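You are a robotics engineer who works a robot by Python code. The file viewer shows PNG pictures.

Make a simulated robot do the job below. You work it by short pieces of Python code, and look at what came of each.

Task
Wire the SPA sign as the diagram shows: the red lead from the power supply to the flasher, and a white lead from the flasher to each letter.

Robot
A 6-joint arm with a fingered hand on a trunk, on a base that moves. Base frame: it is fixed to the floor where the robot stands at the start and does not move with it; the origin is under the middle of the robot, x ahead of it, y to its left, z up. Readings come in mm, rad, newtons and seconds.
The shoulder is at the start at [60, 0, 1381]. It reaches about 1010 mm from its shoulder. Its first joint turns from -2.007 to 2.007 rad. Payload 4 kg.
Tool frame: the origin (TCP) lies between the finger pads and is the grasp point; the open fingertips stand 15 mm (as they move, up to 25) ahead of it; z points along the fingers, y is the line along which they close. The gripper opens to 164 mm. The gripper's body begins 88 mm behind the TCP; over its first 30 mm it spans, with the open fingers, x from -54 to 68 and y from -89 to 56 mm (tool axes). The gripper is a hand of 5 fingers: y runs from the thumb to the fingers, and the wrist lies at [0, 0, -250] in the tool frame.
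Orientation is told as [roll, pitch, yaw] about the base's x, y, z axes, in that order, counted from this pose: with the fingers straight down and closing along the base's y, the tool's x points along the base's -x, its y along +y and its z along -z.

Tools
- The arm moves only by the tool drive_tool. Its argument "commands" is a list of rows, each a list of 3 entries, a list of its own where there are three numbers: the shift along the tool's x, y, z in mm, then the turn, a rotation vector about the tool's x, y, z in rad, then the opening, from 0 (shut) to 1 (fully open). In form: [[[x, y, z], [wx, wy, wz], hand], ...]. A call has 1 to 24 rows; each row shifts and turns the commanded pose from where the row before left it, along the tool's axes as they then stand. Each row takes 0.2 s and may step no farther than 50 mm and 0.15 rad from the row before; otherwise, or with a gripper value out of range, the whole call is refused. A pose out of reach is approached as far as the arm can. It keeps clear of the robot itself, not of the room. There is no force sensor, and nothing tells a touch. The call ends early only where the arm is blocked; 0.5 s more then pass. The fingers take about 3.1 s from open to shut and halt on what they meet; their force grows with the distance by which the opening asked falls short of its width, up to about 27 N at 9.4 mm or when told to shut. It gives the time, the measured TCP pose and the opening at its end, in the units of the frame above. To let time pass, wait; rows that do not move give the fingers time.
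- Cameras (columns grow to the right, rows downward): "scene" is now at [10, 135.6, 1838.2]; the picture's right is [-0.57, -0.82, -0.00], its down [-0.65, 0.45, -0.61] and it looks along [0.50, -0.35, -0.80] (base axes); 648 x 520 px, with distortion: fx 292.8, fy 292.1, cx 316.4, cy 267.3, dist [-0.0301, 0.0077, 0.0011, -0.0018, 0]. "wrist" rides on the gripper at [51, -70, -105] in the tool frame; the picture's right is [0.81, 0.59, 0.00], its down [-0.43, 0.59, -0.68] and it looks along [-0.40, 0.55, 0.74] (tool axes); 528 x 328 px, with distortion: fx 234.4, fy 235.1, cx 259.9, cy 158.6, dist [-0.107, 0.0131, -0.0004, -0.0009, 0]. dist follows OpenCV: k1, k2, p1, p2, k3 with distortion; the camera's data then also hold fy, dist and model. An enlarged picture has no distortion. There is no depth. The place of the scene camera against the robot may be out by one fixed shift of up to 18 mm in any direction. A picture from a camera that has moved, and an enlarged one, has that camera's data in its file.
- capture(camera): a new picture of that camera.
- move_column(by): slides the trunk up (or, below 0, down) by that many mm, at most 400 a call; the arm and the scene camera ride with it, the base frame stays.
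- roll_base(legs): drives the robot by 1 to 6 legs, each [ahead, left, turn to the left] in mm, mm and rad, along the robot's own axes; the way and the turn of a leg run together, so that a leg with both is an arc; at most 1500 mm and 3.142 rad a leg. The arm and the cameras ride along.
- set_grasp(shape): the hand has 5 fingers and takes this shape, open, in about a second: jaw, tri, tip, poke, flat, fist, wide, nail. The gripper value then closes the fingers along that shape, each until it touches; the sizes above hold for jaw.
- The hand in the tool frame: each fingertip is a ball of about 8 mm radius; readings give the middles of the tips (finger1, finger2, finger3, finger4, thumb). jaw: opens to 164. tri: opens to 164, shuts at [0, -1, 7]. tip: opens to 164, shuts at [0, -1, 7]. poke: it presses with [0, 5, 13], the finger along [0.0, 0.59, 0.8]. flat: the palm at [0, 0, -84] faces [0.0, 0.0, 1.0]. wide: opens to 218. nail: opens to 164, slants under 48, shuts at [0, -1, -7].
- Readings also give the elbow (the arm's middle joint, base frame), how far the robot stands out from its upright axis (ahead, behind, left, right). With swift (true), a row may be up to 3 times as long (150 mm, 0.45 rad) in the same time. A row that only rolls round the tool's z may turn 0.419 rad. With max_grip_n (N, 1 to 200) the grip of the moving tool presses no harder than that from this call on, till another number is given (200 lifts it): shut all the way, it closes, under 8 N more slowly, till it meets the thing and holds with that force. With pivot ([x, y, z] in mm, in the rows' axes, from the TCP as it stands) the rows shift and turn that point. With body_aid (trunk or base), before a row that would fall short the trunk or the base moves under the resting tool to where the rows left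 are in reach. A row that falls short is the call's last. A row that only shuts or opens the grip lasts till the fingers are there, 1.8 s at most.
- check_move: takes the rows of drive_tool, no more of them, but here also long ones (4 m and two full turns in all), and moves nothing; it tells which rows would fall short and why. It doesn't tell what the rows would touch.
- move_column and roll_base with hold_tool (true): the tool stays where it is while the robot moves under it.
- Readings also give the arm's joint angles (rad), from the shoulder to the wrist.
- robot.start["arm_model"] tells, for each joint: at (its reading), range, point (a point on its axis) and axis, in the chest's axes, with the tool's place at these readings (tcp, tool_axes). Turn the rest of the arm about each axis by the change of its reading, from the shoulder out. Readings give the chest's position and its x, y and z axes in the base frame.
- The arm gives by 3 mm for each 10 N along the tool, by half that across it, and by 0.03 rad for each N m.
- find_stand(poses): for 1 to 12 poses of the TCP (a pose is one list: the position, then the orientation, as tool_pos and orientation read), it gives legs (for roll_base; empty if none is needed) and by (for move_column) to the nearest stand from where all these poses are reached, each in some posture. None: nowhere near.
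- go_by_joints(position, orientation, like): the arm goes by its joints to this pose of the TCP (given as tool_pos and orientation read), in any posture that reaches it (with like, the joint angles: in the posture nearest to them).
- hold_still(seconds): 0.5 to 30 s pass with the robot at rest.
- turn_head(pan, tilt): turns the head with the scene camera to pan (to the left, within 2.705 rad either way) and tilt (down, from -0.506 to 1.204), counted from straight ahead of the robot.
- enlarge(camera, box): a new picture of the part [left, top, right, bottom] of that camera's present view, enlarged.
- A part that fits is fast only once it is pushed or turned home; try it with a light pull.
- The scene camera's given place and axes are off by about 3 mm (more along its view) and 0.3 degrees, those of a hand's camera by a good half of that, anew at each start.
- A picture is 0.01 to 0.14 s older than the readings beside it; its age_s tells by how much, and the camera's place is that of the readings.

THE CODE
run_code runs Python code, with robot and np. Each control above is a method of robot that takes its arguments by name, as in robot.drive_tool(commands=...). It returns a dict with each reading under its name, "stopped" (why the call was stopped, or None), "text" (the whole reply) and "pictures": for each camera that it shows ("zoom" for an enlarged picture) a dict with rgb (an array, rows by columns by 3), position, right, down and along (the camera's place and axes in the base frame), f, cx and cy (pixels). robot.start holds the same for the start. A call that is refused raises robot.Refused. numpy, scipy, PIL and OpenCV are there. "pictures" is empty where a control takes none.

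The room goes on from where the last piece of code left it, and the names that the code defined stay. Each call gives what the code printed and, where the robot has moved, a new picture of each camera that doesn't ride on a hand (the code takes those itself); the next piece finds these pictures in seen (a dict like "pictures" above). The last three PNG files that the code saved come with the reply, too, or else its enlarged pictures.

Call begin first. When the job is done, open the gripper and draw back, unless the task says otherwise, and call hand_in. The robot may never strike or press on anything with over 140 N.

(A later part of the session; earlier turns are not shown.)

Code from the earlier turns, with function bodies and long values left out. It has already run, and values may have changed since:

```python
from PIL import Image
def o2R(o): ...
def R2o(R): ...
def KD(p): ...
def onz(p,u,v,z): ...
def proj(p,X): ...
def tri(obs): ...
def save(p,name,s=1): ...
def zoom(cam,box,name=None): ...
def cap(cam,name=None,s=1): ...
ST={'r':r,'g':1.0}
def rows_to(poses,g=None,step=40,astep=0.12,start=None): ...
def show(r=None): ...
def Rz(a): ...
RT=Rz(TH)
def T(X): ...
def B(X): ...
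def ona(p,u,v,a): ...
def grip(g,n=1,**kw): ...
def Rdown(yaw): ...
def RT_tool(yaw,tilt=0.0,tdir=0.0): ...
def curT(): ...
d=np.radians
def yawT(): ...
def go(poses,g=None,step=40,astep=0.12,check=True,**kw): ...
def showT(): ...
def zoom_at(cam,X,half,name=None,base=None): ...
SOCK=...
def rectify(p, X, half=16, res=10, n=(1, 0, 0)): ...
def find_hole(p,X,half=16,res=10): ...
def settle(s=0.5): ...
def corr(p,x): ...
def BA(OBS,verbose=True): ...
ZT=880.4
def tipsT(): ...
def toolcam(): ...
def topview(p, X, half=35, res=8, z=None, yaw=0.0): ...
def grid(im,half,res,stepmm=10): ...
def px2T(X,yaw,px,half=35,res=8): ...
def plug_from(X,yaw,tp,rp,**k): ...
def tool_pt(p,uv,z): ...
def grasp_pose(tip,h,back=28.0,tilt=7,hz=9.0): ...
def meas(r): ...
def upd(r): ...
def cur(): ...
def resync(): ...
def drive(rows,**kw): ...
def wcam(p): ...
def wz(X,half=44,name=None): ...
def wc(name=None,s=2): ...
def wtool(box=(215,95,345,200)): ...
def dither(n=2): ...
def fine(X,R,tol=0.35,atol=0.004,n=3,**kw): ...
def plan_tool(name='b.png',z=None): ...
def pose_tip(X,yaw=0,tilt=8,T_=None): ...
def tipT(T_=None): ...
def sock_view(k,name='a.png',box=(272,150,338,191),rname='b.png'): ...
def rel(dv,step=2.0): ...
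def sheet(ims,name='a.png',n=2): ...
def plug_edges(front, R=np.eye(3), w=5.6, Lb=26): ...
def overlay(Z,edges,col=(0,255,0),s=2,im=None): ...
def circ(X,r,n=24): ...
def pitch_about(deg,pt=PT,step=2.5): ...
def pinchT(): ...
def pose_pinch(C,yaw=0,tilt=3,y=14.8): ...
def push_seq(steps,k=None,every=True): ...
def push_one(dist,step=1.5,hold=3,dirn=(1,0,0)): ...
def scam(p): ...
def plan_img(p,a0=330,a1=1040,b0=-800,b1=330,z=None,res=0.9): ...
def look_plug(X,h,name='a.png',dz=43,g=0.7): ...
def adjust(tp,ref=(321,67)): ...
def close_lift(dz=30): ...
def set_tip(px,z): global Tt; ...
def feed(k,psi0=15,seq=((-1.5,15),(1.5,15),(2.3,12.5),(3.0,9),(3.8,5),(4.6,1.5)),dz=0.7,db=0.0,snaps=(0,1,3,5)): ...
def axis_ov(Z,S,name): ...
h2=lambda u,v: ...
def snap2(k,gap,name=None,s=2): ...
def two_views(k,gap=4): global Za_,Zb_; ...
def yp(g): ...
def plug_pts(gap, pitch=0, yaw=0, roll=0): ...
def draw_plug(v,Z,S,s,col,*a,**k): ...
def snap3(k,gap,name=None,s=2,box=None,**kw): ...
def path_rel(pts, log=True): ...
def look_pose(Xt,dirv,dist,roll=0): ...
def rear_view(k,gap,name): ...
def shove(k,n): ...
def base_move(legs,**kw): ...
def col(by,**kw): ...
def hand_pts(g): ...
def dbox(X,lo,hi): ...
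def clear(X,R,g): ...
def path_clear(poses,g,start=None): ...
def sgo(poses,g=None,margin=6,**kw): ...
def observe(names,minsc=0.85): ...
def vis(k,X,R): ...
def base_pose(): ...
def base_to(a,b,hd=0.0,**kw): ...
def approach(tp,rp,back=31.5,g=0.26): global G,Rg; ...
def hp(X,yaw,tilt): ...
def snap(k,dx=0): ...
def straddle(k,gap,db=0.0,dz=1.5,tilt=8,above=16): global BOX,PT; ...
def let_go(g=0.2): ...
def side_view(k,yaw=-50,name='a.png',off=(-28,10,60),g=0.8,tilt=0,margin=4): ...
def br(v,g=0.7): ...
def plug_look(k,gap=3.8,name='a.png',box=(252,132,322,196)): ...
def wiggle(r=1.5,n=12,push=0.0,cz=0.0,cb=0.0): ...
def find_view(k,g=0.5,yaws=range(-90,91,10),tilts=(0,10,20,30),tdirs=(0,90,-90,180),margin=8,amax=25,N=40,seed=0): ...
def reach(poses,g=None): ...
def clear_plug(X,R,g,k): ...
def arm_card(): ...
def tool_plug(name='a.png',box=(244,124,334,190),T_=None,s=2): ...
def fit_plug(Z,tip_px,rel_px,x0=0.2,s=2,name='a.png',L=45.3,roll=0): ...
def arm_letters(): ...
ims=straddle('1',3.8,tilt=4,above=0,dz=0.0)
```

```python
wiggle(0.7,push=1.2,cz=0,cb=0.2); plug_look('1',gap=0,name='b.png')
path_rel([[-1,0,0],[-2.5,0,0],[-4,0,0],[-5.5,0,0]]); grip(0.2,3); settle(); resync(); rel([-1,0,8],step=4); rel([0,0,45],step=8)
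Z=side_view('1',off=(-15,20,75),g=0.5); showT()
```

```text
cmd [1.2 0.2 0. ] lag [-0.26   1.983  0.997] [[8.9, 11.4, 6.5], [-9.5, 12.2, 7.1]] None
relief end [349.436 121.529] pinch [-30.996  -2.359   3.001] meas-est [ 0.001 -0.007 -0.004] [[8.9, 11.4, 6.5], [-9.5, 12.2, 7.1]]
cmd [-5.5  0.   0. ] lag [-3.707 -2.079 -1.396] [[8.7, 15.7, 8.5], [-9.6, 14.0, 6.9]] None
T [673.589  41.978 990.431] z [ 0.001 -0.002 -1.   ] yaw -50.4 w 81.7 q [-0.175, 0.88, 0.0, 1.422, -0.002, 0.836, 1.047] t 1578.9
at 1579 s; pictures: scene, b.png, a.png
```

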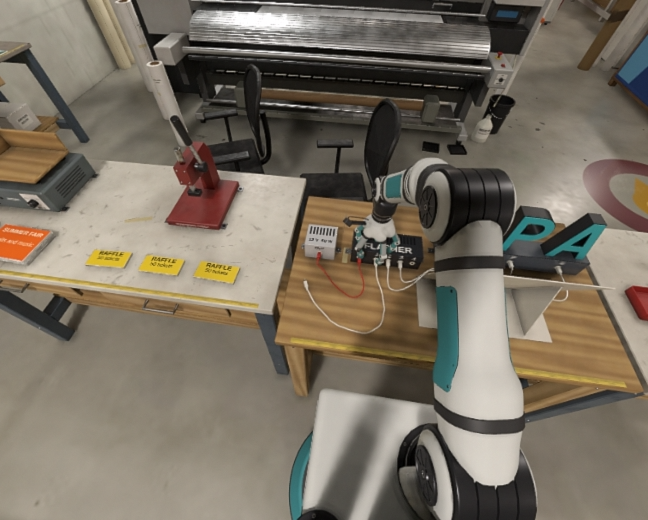

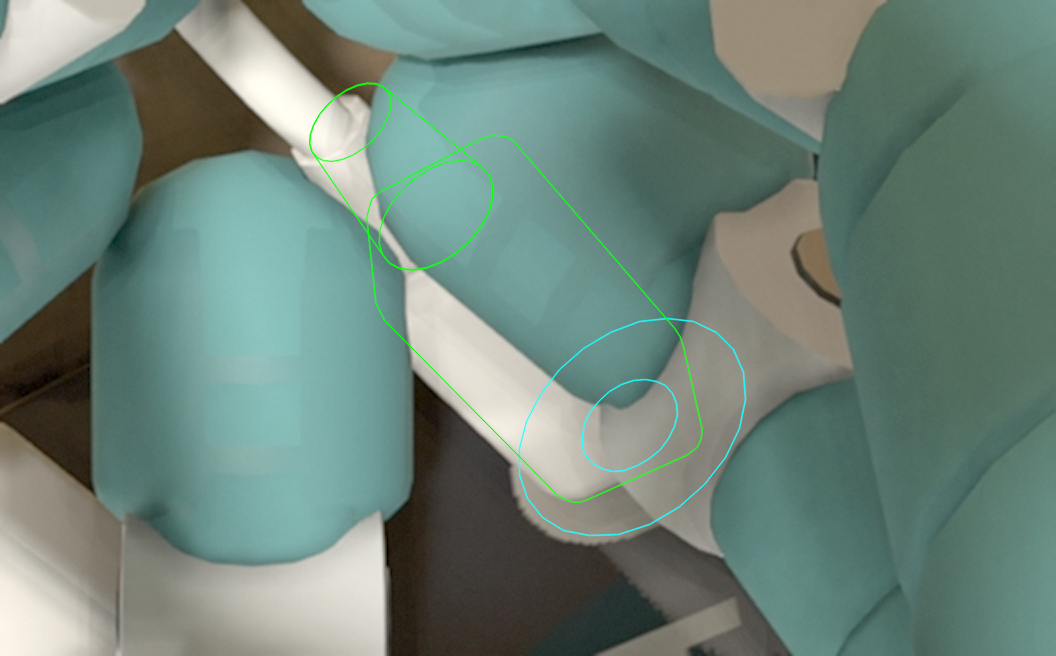

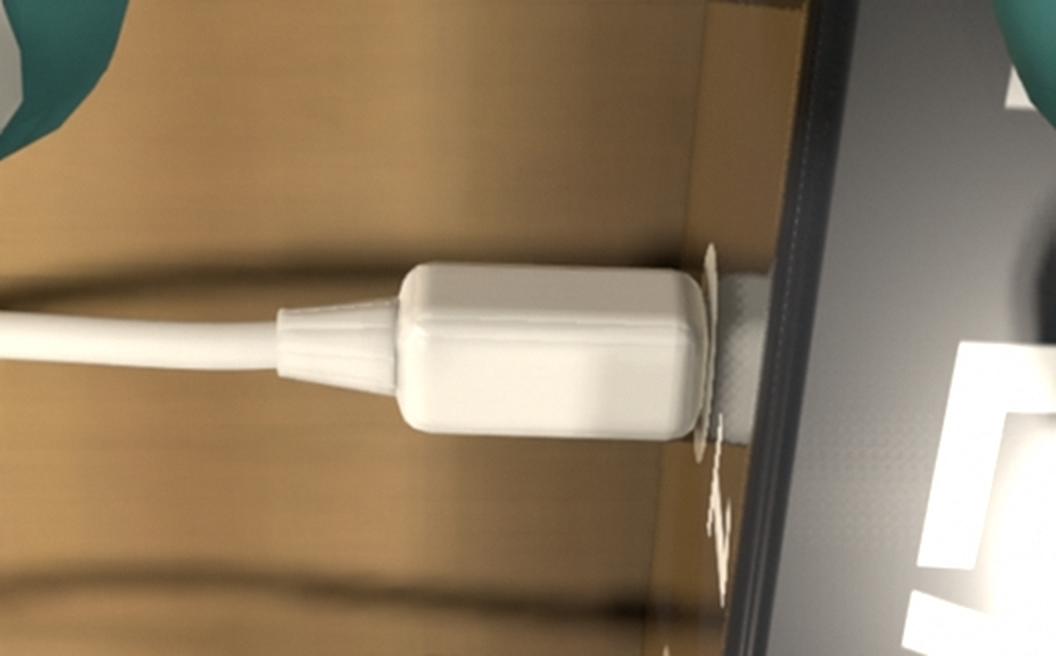

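```python
sgo([([660,20,1040],RT_tool(d(0)))],g=0.5)
Z=scam(zoom('scene',(270,230,380,318)))
Image.fromarray(plan_img(Z,440,700,60,330,z=ZT+6,res=3)).save('a.png')
```

```text
at 1581 s; pictures: scene, a.png
```

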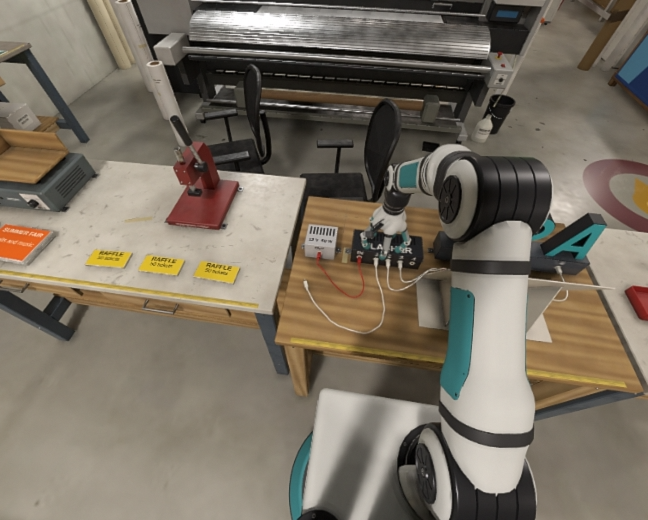

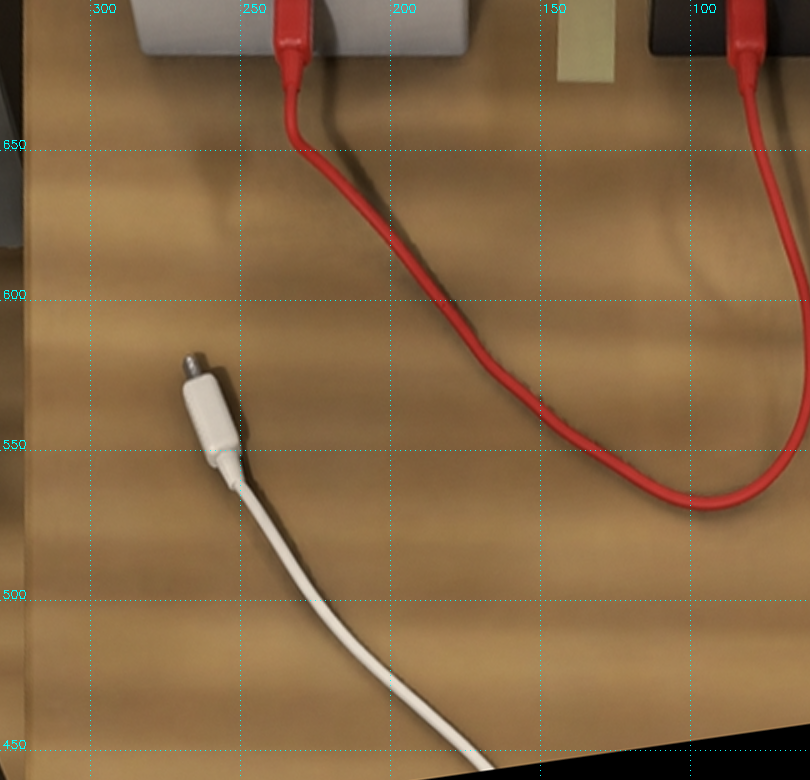

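```python
sgo([([565,245,1030],RT_tool(d(20)))],g=0.5)
LX,LH,Z=look_plug([560,259],d(20),g=0.55); showT()
```

```text
T [554.755 258.651 929.529] z [ 0.002  0.007 -1.   ] yaw 20.2 w 89.2 q [-0.576, 0.916, 0.0, 1.546, 0.012, 0.67, 0.204] t 1587.0
at 1587 s; pictures: scene, a.png
```

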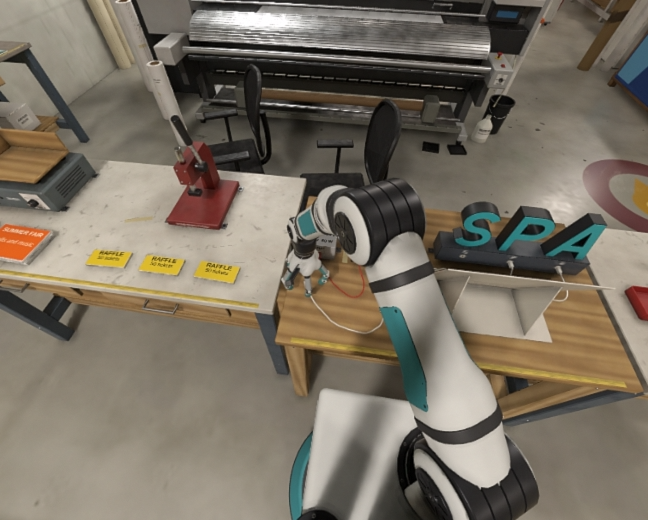

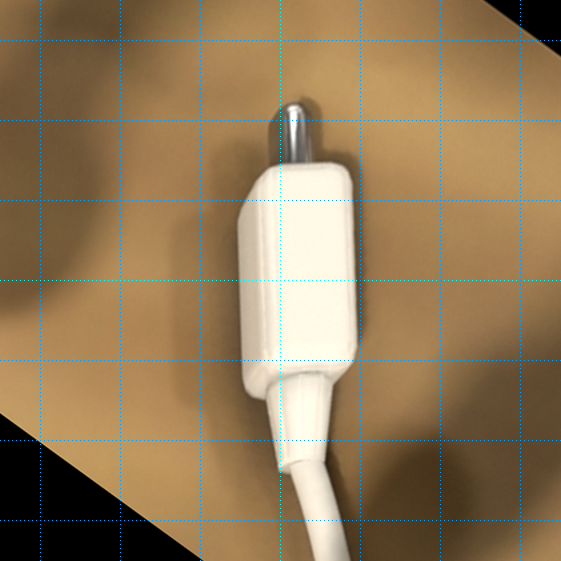

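```python
Z=approach((292,102),(302,467))
```

```text
tip [581.421 265.2   886.4  ] heading 21.6 len 45.6
{'table': -0.0, 'psu': 78.4, 'flasher': 142.6, 'sign': 434.8, 'letters': 453.6, 'card': 313.2, 'ribs': 386.5}
T [534.872 246.83  898.8  ] z [-0.114 -0.045 -0.992] yaw 21.6 w 41.8 q [-0.569, 1.007, 0.0, 1.475, 0.037, 0.782, 0.155] t 1598.5
[535.106 246.891 898.7  ] [-0.647 -0.246  0.24 ]
at 1598 s; pictures: scene, a.png
```

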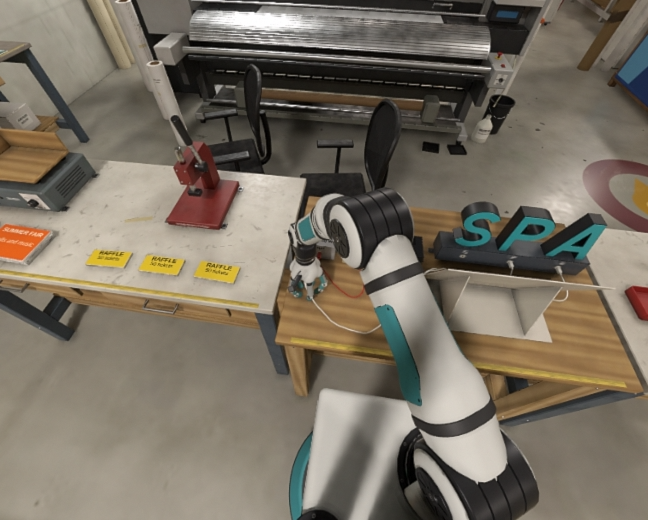

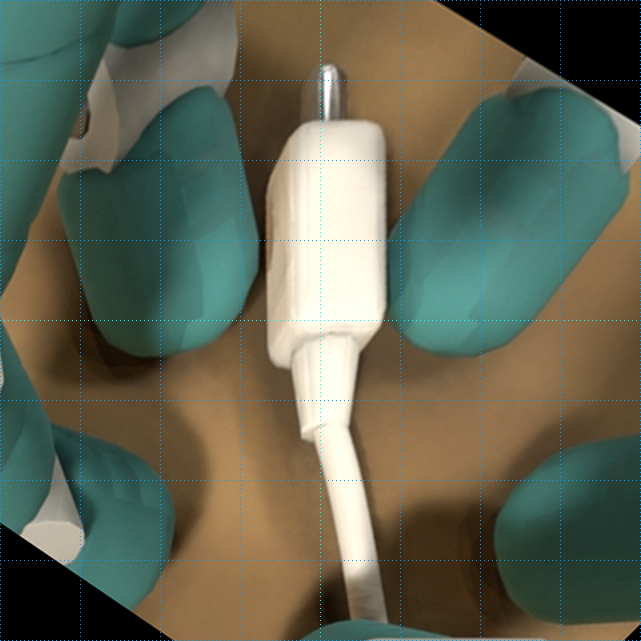

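```python
adjust((327,65),ref=(321,72))
ZL=close_lift()
```

```text
[[17.9, -5.5, 5.6], [12.5, 18.5, 6.6], [-12.7, 18.2, 7.0], [-17.2, -6.5, 5.9], [0.3, -19.6, 7.9]]
T [535.646 246.651 928.89 ] z [-0.116 -0.045 -0.992] yaw 21.6 w 23.0 q [-0.567, 0.946, 0.0, 1.497, 0.035, 0.82, 0.155] t 1604.6
[[17.9, -5.5, 5.6], [12.2, 16.0, 7.1], [-11.8, 15.2, 6.9], [-17.2, -6.5, 5.9], [0.3, -19.6, 7.9]]
at 1605 s; pictures: scene, a.png, b.png, c.png
```

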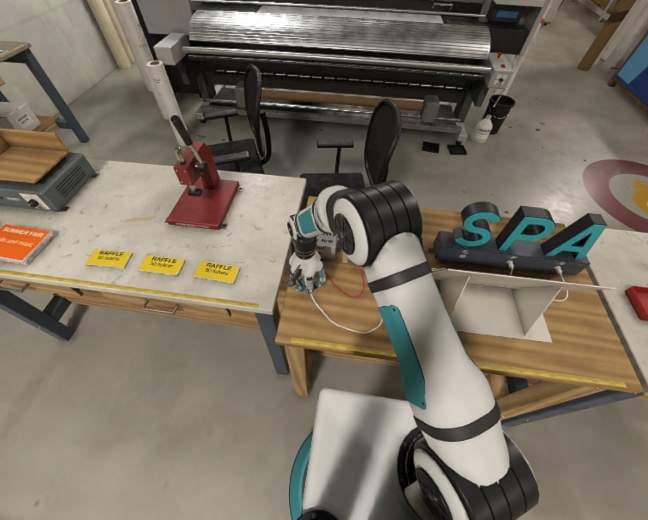

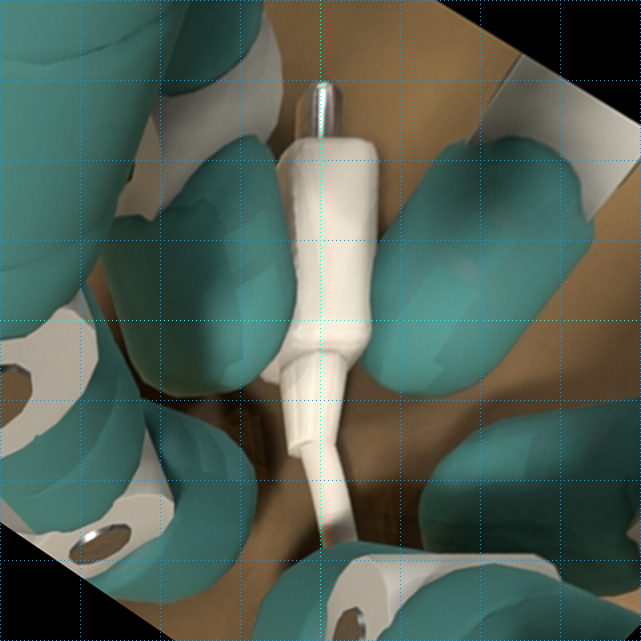

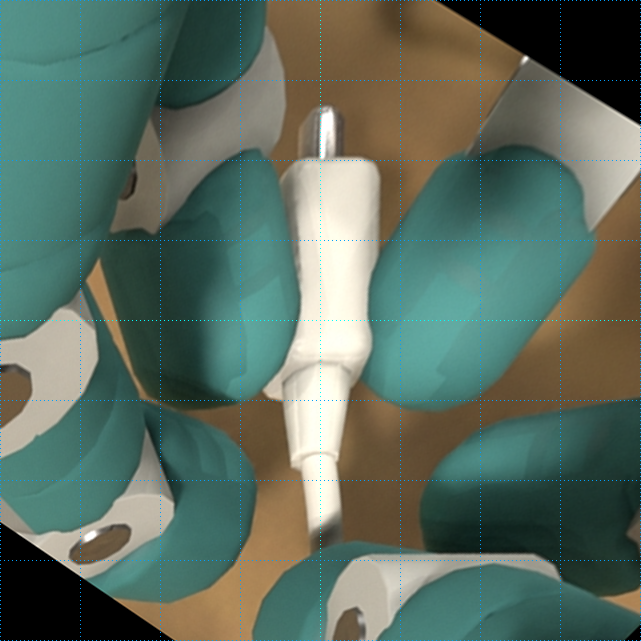

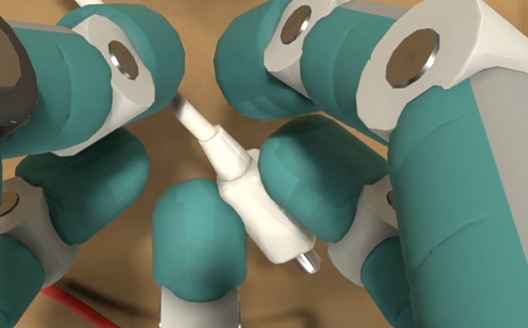

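```python
Tt=np.array([-0.5,47.6,8.2]); PT=np.array([0,15.7,7.])
P1=[hp([535,225,1010],15,10),hp([548,170,1110],10,28),hp([585,100,1220],5,42),hp([640,25,1305],0,48)]
sgo(P1,step=16,astep=0.07); settle(1); showT(); print(ST['r']['fingertips'][1:3])
save(zoom('scene',(310,170,490,330)),'a.png',2)
```

```text
T [ 641.675   23.704 1304.663] z [ 0.743  0.003 -0.67 ] yaw -0.5 w 22.5 q [-0.215, -0.003, 0.0, 2.101, -0.609, 0.264, 0.74] t 1613.2
[[12.0, 15.6, 6.8], [-11.0, 16.5, 6.8]]
at 1613 s; pictures: scene, a.png
```

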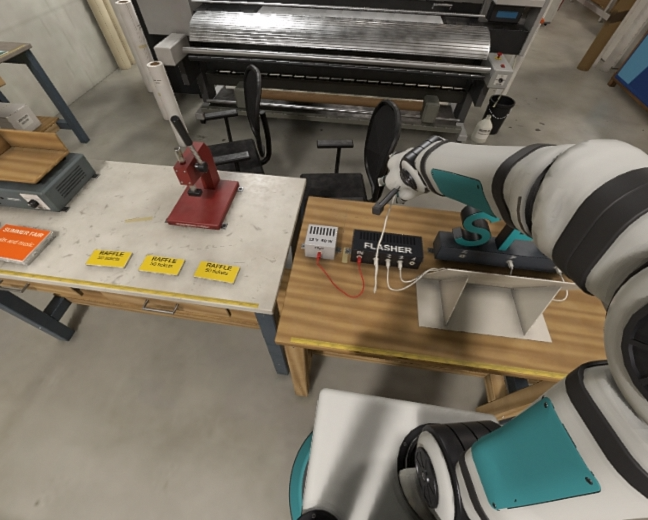

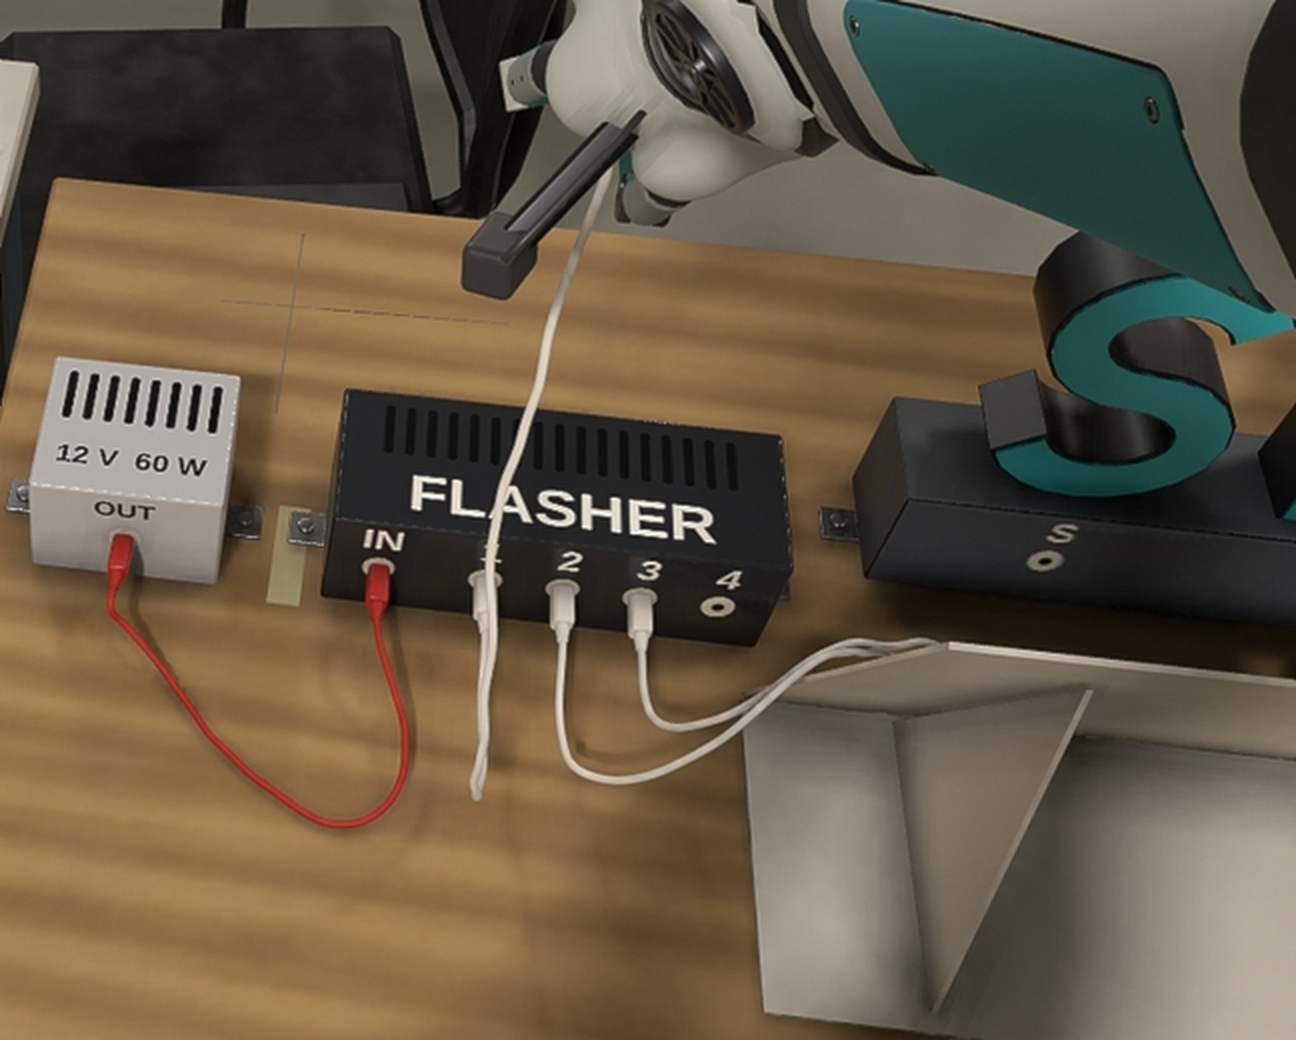

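```python
S=SOCK['S']
P1=[hp([692,-60,1295],0,38),hp([708,-150,1245],0,25),hp([700,-225,1185],0,12)]
sgo(P1,step=14,astep=0.06); settle(1); showT(); arm_card()
save(zoom('scene',(340,170,540,330)),'a.png',2)
```

```text
T [ 698.514 -224.371 1185.38 ] z [ 0.207  0.001 -0.978] yaw 0.2 w 22.6 q [0.262, 0.579, 0.0, 1.414, 0.07, 0.944, -0.309] t 1620.1
forearm axis to card top 318.0 elbow [ 274. -123. 1561.]
at 1620 s; pictures: scene, a.png
```

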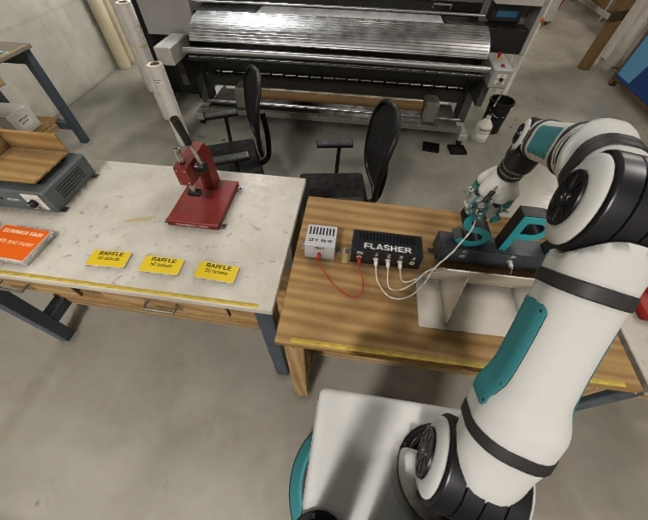

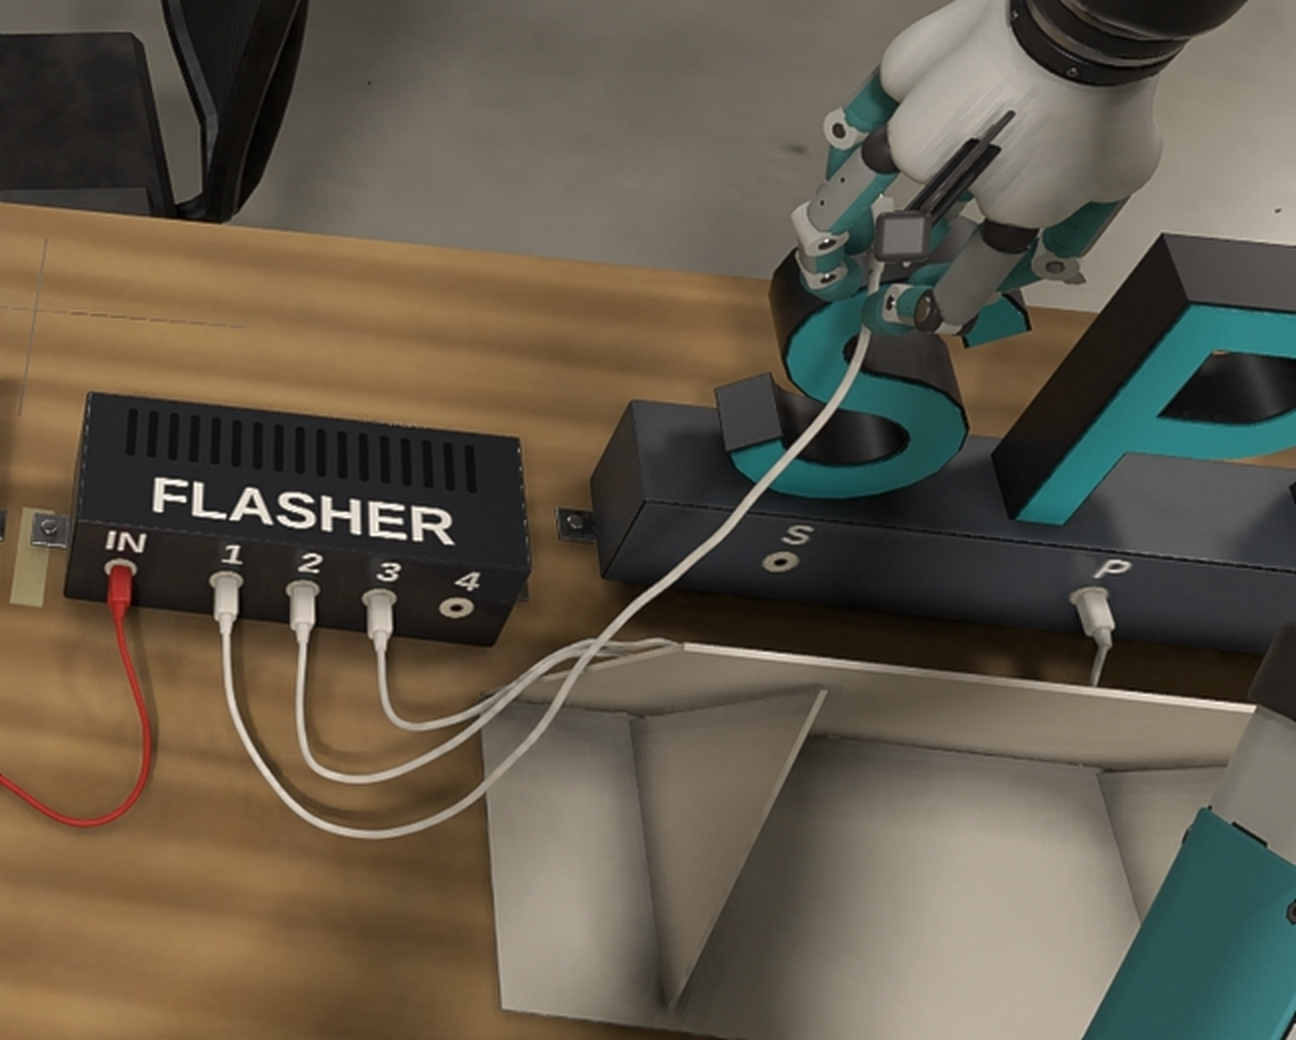

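```python
base_to(25,-125,hold_tool=True)
P1=[pose_tip(S+[-12,-5,190],yaw=0.5,tilt=6),pose_tip(S+[-13,-10,100],yaw=0.5,tilt=5)]
sgo(P1,step=12,astep=0.05); settle(1); showT(); arm_card()
save(wcam(cap('wrist')),'b.png',2)
Z=tool_plug('a.png')
```

```text
stopped None chest [  24.55  -121.494 1288.3  ] hd [-25.9, -124.0, -0.388]
T [ 689.921 -303.55  1020.16 ] z [ 0.088  0.    -0.996] yaw 0.7 w 22.7 q [0.29, 0.796, 0.0, 1.492, 0.037, 0.766, -0.337] t 1627.3
forearm axis to card top 199.0 elbow [ 350. -206. 1509.]
[-0.5 47.6  8.2] [611. 575.]
[ 0.  15.7  7. ] [378. 322.]
[0.2 2.1 6.5] [260. 195.]
[-0.4 38.6  7.9] [551. 509.]
at 1627 s; pictures: scene, b.png, a.png
```

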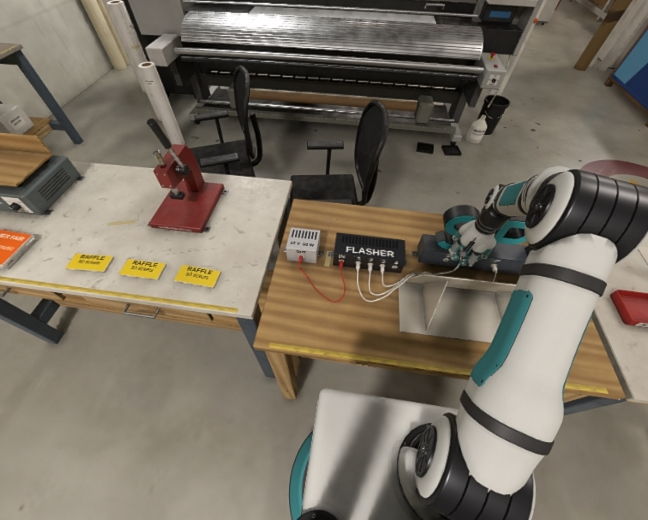

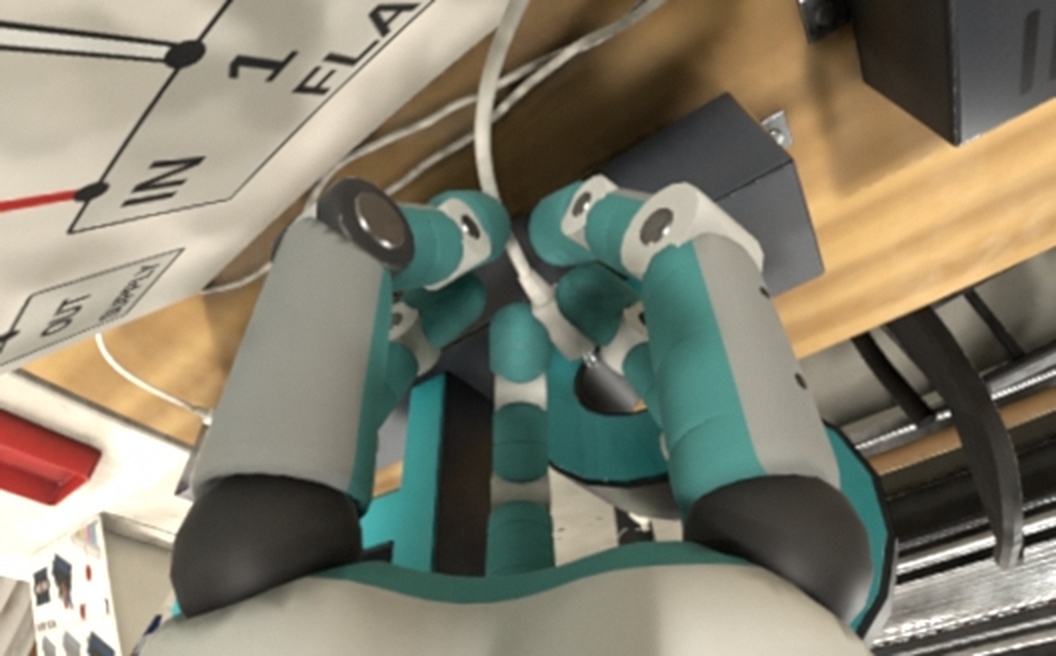

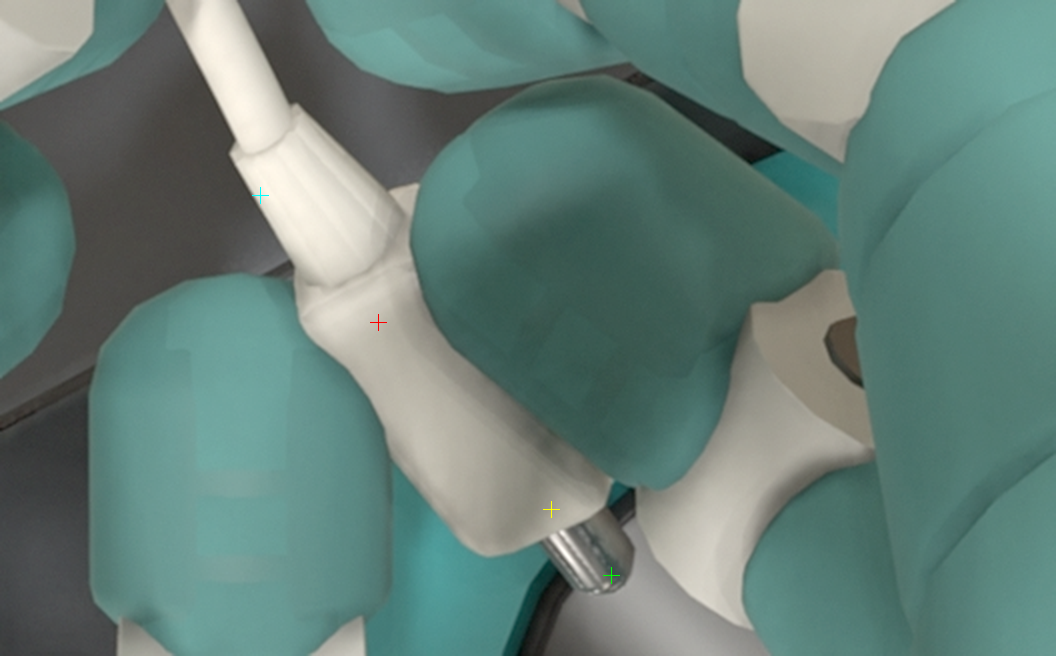

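```python
tip,u,c=fit_plug(Z,(619,584),(265,131),x0=0.3,name='c.png'); Tt=tip.copy()
P1=[pose_tip(S+[-9,0,50],yaw=0.5,tilt=5),pose_tip(S+[-6.5,0,20],yaw=0.5,tilt=5)]
sgo(P1,step=10,astep=0.05); settle(); dither(2); fine(*P1[-1])
X,R=pose_tip(S+[-6,0,0.5],yaw=0.5,tilt=5); print(clear(X,R,0.14))
go([(X,R)],step=5); settle(); fine(X,R); showT(); arm_card()
Z,Y=sock_view('S',box=(268,152,348,202))
Z=tool_plug('c.png')
```

```text
tip [ 0.2 47.   6.5] yaw -0.5 pitch(down) -7.9 at pinch [ 0.5 15.7 10.8] res [-0.   0.  -0.1  0.1  0.4  0.9]
{'table': 20.2, 'psu': 404.4, 'flasher': 98.5, 'sign': 11.0, 'letters': 14.3, 'card': 7.9, 'ribs': 52.2}
T [ 696.067 -292.813  917.871] z [ 0.086  0.004 -0.996] yaw 0.6 w 23.1 q [0.272, 1.0, 0.0, 1.421, 0.052, 0.639, -0.335] t 1634.9
forearm axis to card top 136.0 elbow [ 389. -212. 1447.]
hole [ 749.4 -293.6  916.3] 0.52 tip [ 743.488 -292.099  915.469] inn [0.206 0.212 0.166]
[ 0.2 47.   6.5] [619. 584.]
[ 0.  15.7  7. ] [378. 322.]
[-0.1  1.5  7.2] [250. 184.]
[ 0.2 38.   6.6] [555. 514.]
at 1635 s; pictures: scene, a.png, b.png, c.png
```

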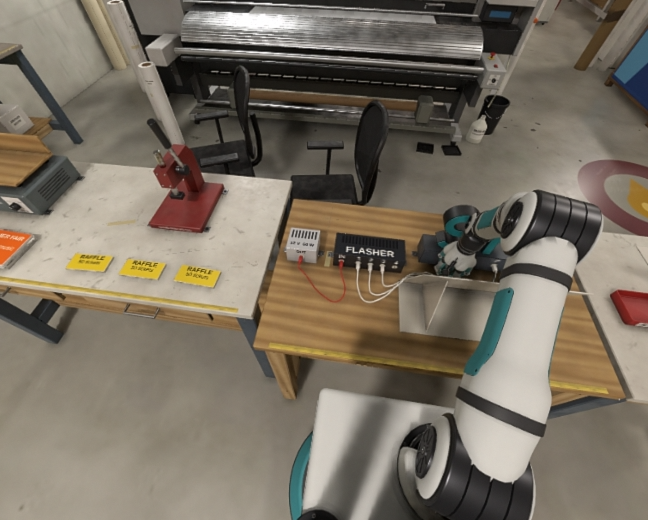

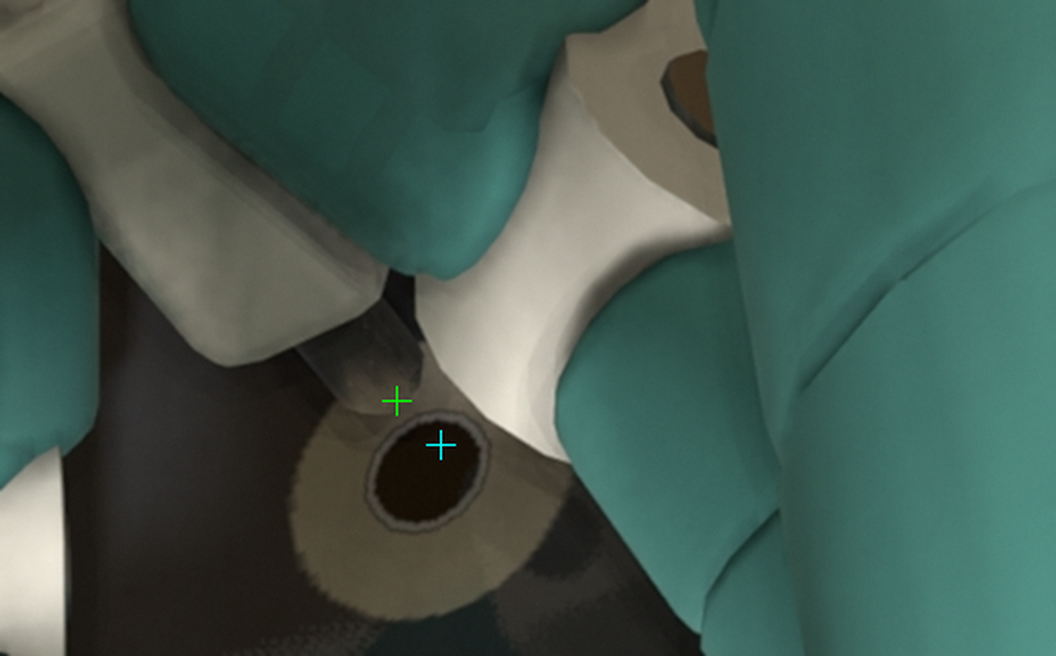

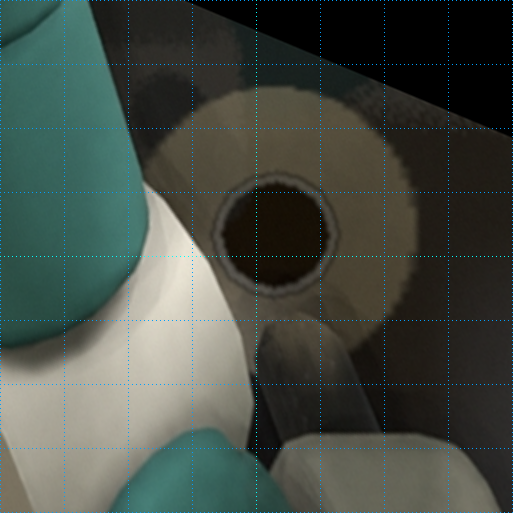

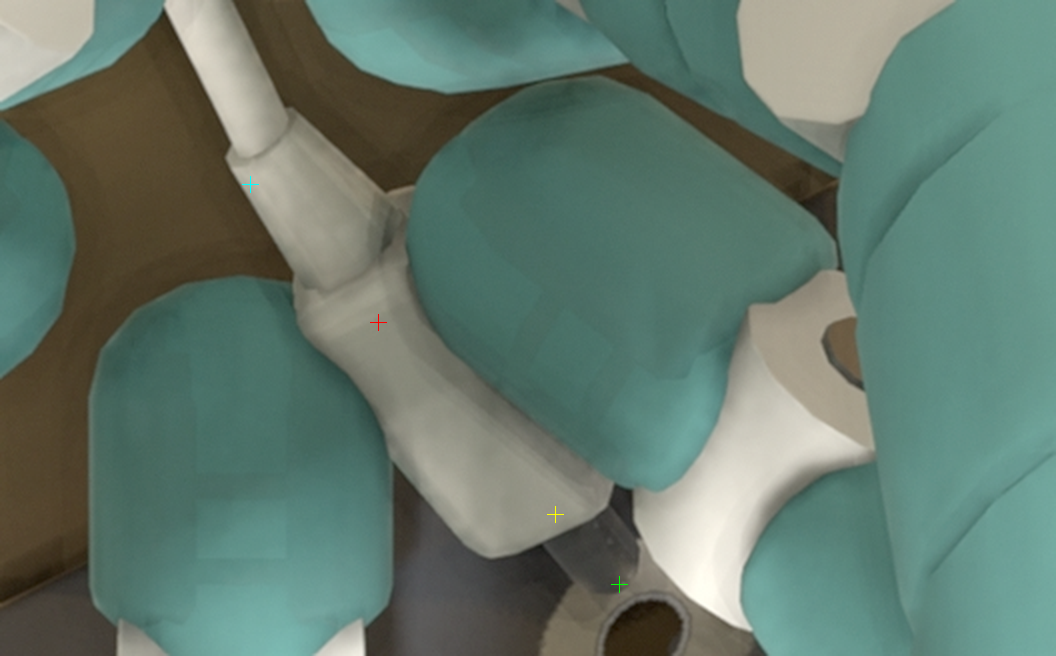

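```python
Tt=np.array([0.4,47.2,6.6]); SOCK['S']=np.array([749.9,-293.8,915.7]); S=SOCK['S']
rel(S+[-3.5,0,0.6]-tipT()); 
Z,Y=sock_view('S',box=(268,152,348,202),rname='b.png')
```

```text
hole [ 749.9 -294.3  915.5] 0.45 tip [ 746.324 -293.736  915.994] inn [-0.152  0.073 -0.51 ]
at 1636 s; pictures: scene, a.png, b.png
```

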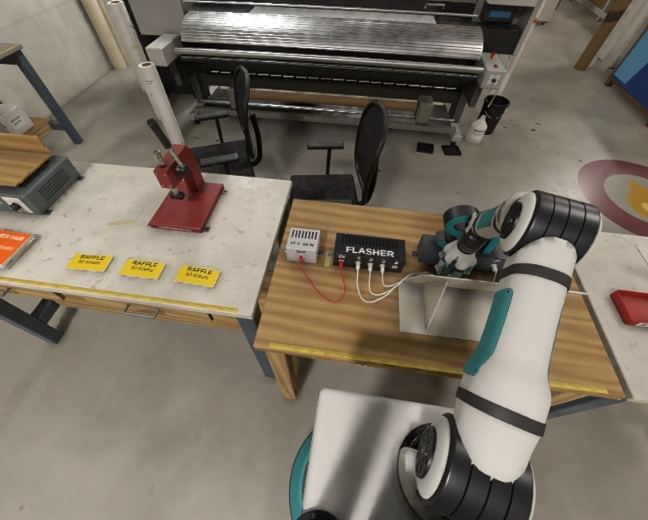

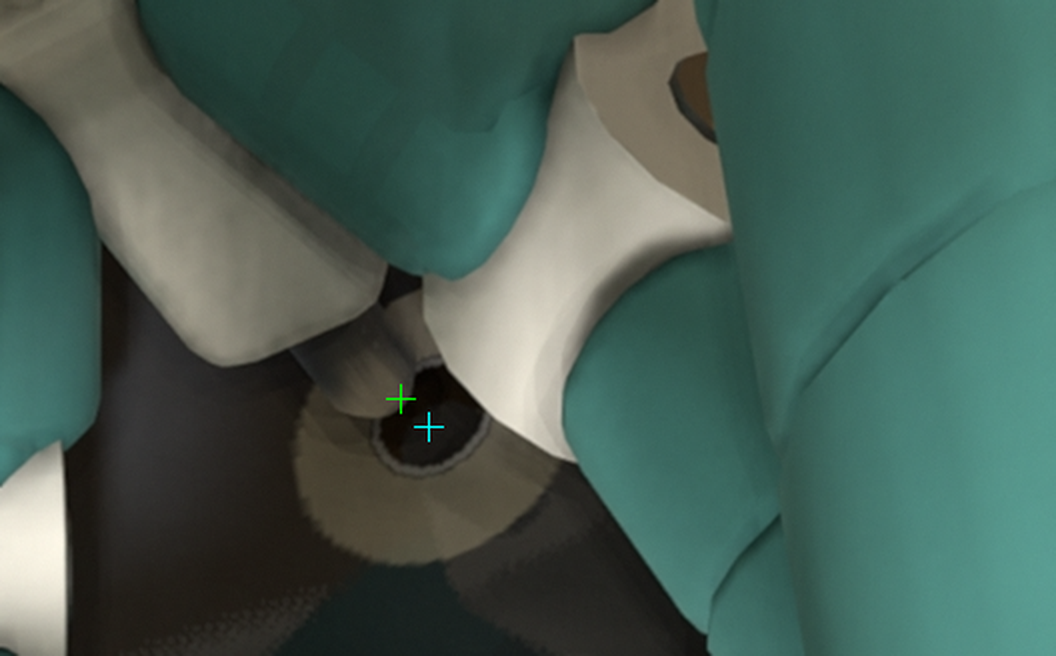

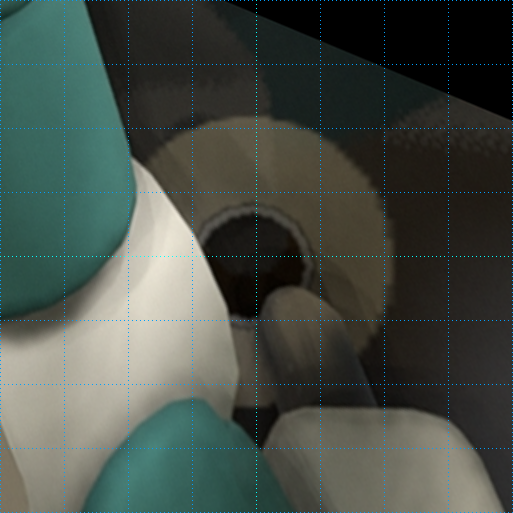

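```python
Tt=np.array([0.15,47.2,6.6]); SOCK['S']=np.array([749.9,-293.5,915.3]); S=SOCK['S']; BOX=(250,130,344,188)
ims=feed('S',psi0=13,seq=((-1.5,13),(1.5,13),(2.3,10.5),(3.0,7.5),(3.8,4),(4.6,0)),dz=0.8); sheet(ims)
p,R=curT(); print(clear(p,RT@R,0.14))
plug_look('S',gap=5,name='b.png')
```

```text
pinch-sock [-33.073  -0.668  -2.179] inn [-0.542 -0.353  0.301] [[12.1, 15.5, 7.1], [-11.4, 16.2, 5.5]]
pinch-sock [-29.915  -0.757  -2.685] inn [-0.052 -0.607 -0.899] [[11.3, 14.9, 6.9], [-11.2, 16.0, 7.4]]
pinch-sock [-28.775  -0.712   0.763] inn [-0.488 -0.411  0.099] [[11.5, 15.1, 6.9], [-12.7, 16.1, 6.5]]
pinch-sock [-26.795  -0.345   4.698] inn [-0.813  0.77  -0.681] [[11.4, 15.8, 6.0], [-11.6, 16.3, 7.2]]
{'table': 28.1, 'psu': 405.4, 'flasher': 99.8, 'sign': 2.7, 'letters': 3.0, 'card': 21.4, 'ribs': 63.0}
relief end [266.556  64.085] pinch [-26.795  -0.345   4.698] meas-est [-0.658  0.623 -0.551] [[11.4, 15.8, 6.0], [-11.6, 16.3, 7.2]]
at 1644 s; pictures: scene, a.png, b.png
```

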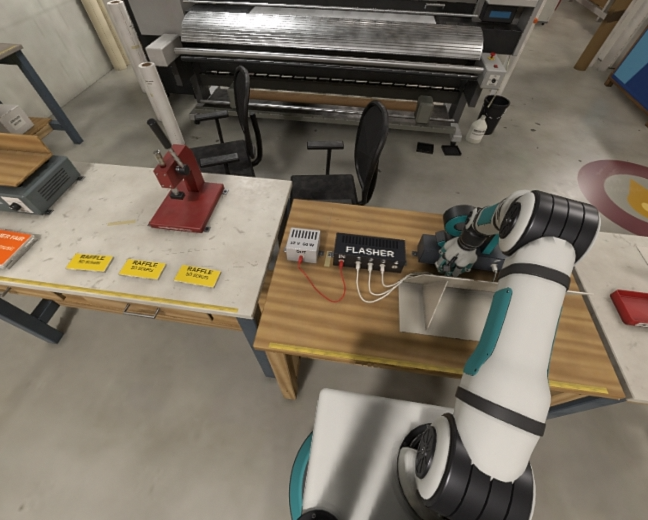

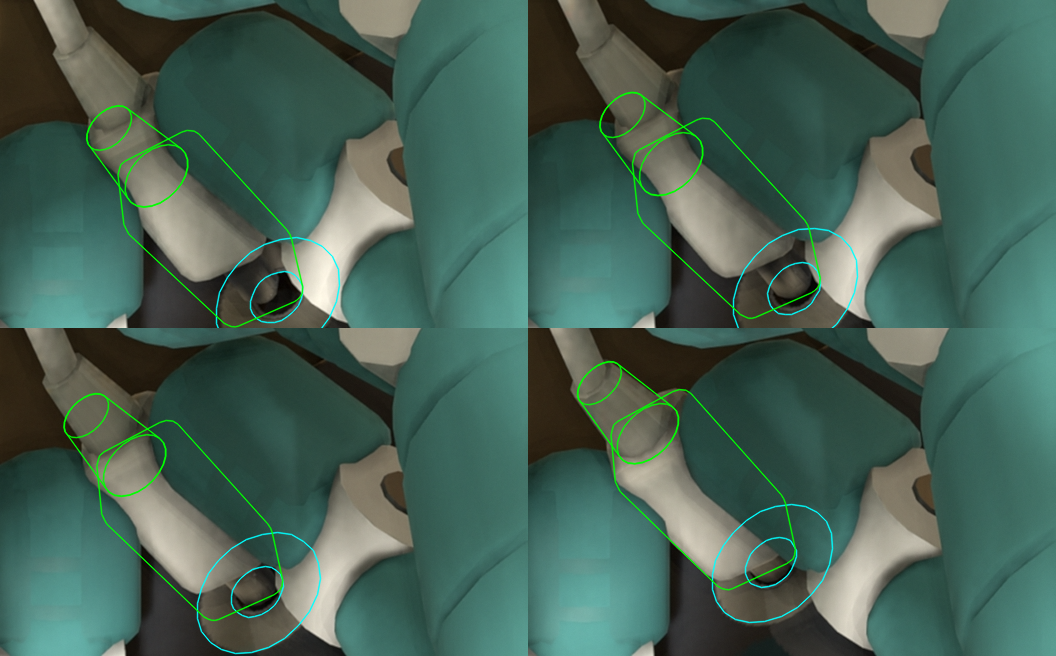

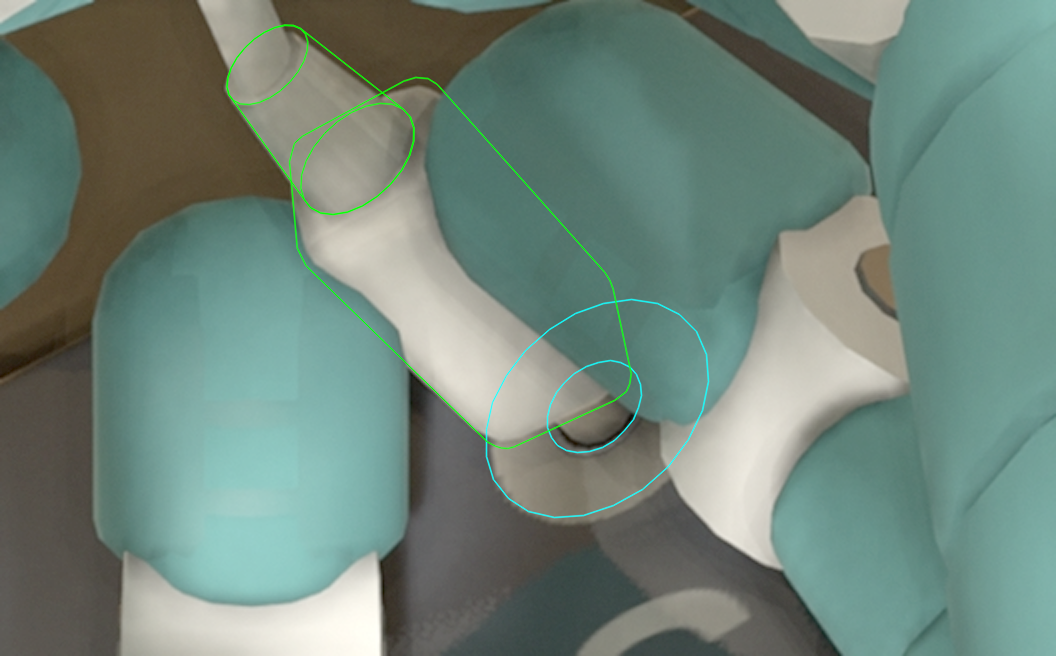

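```python
rel([1,0,0]); pitch_about(5,pt=PT)
wiggle(0.9,push=3.0,cz=0,cb=0.0); plug_look('S',gap=3.8,name='b.png'); p,R=curT(); print(clear(p,RT@R,0.14))
wiggle(0.7,push=1.3,cz=-0.2,cb=0.0); plug_look('S',gap=3.8); p,R=curT(); print(clear(p,RT@R,0.14))
```

```text
cmd [3. 0. 0.] lag [ 3.269 -0.298 -0.926] [[10.9, 16.2, 6.3], [-11.5, 16.2, 5.8]] None
relief end [260.533  82.959] pinch [-26.467   0.407   5.121] meas-est [-0.011  0.001  0.003] [[10.9, 16.2, 6.3], [-11.5, 16.2, 5.8]]
{'table': 25.6, 'psu': 404.1, 'flasher': 98.7, 'sign': 5.0, 'letters': 9.3, 'card': 10.3, 'ribs': 54.7}
cmd [ 1.3  0.  -0.2] lag [-0.953  0.285  0.697] [[12.0, 16.1, 6.6], [-10.7, 15.7, 7.2]] None
relief end [244.574  71.601] pinch [-24.218   0.156   4.226] meas-est [ 0.003 -0.001 -0.002] [[12.0, 16.1, 6.6], [-10.7, 15.7, 7.2]]
{'table': 24.7, 'psu': 404.0, 'flasher': 98.9, 'sign': 2.7, 'letters': 7.0, 'card': 11.7, 'ribs': 56.9}
at 1654 s; pictures: scene, b.png, a.png
```

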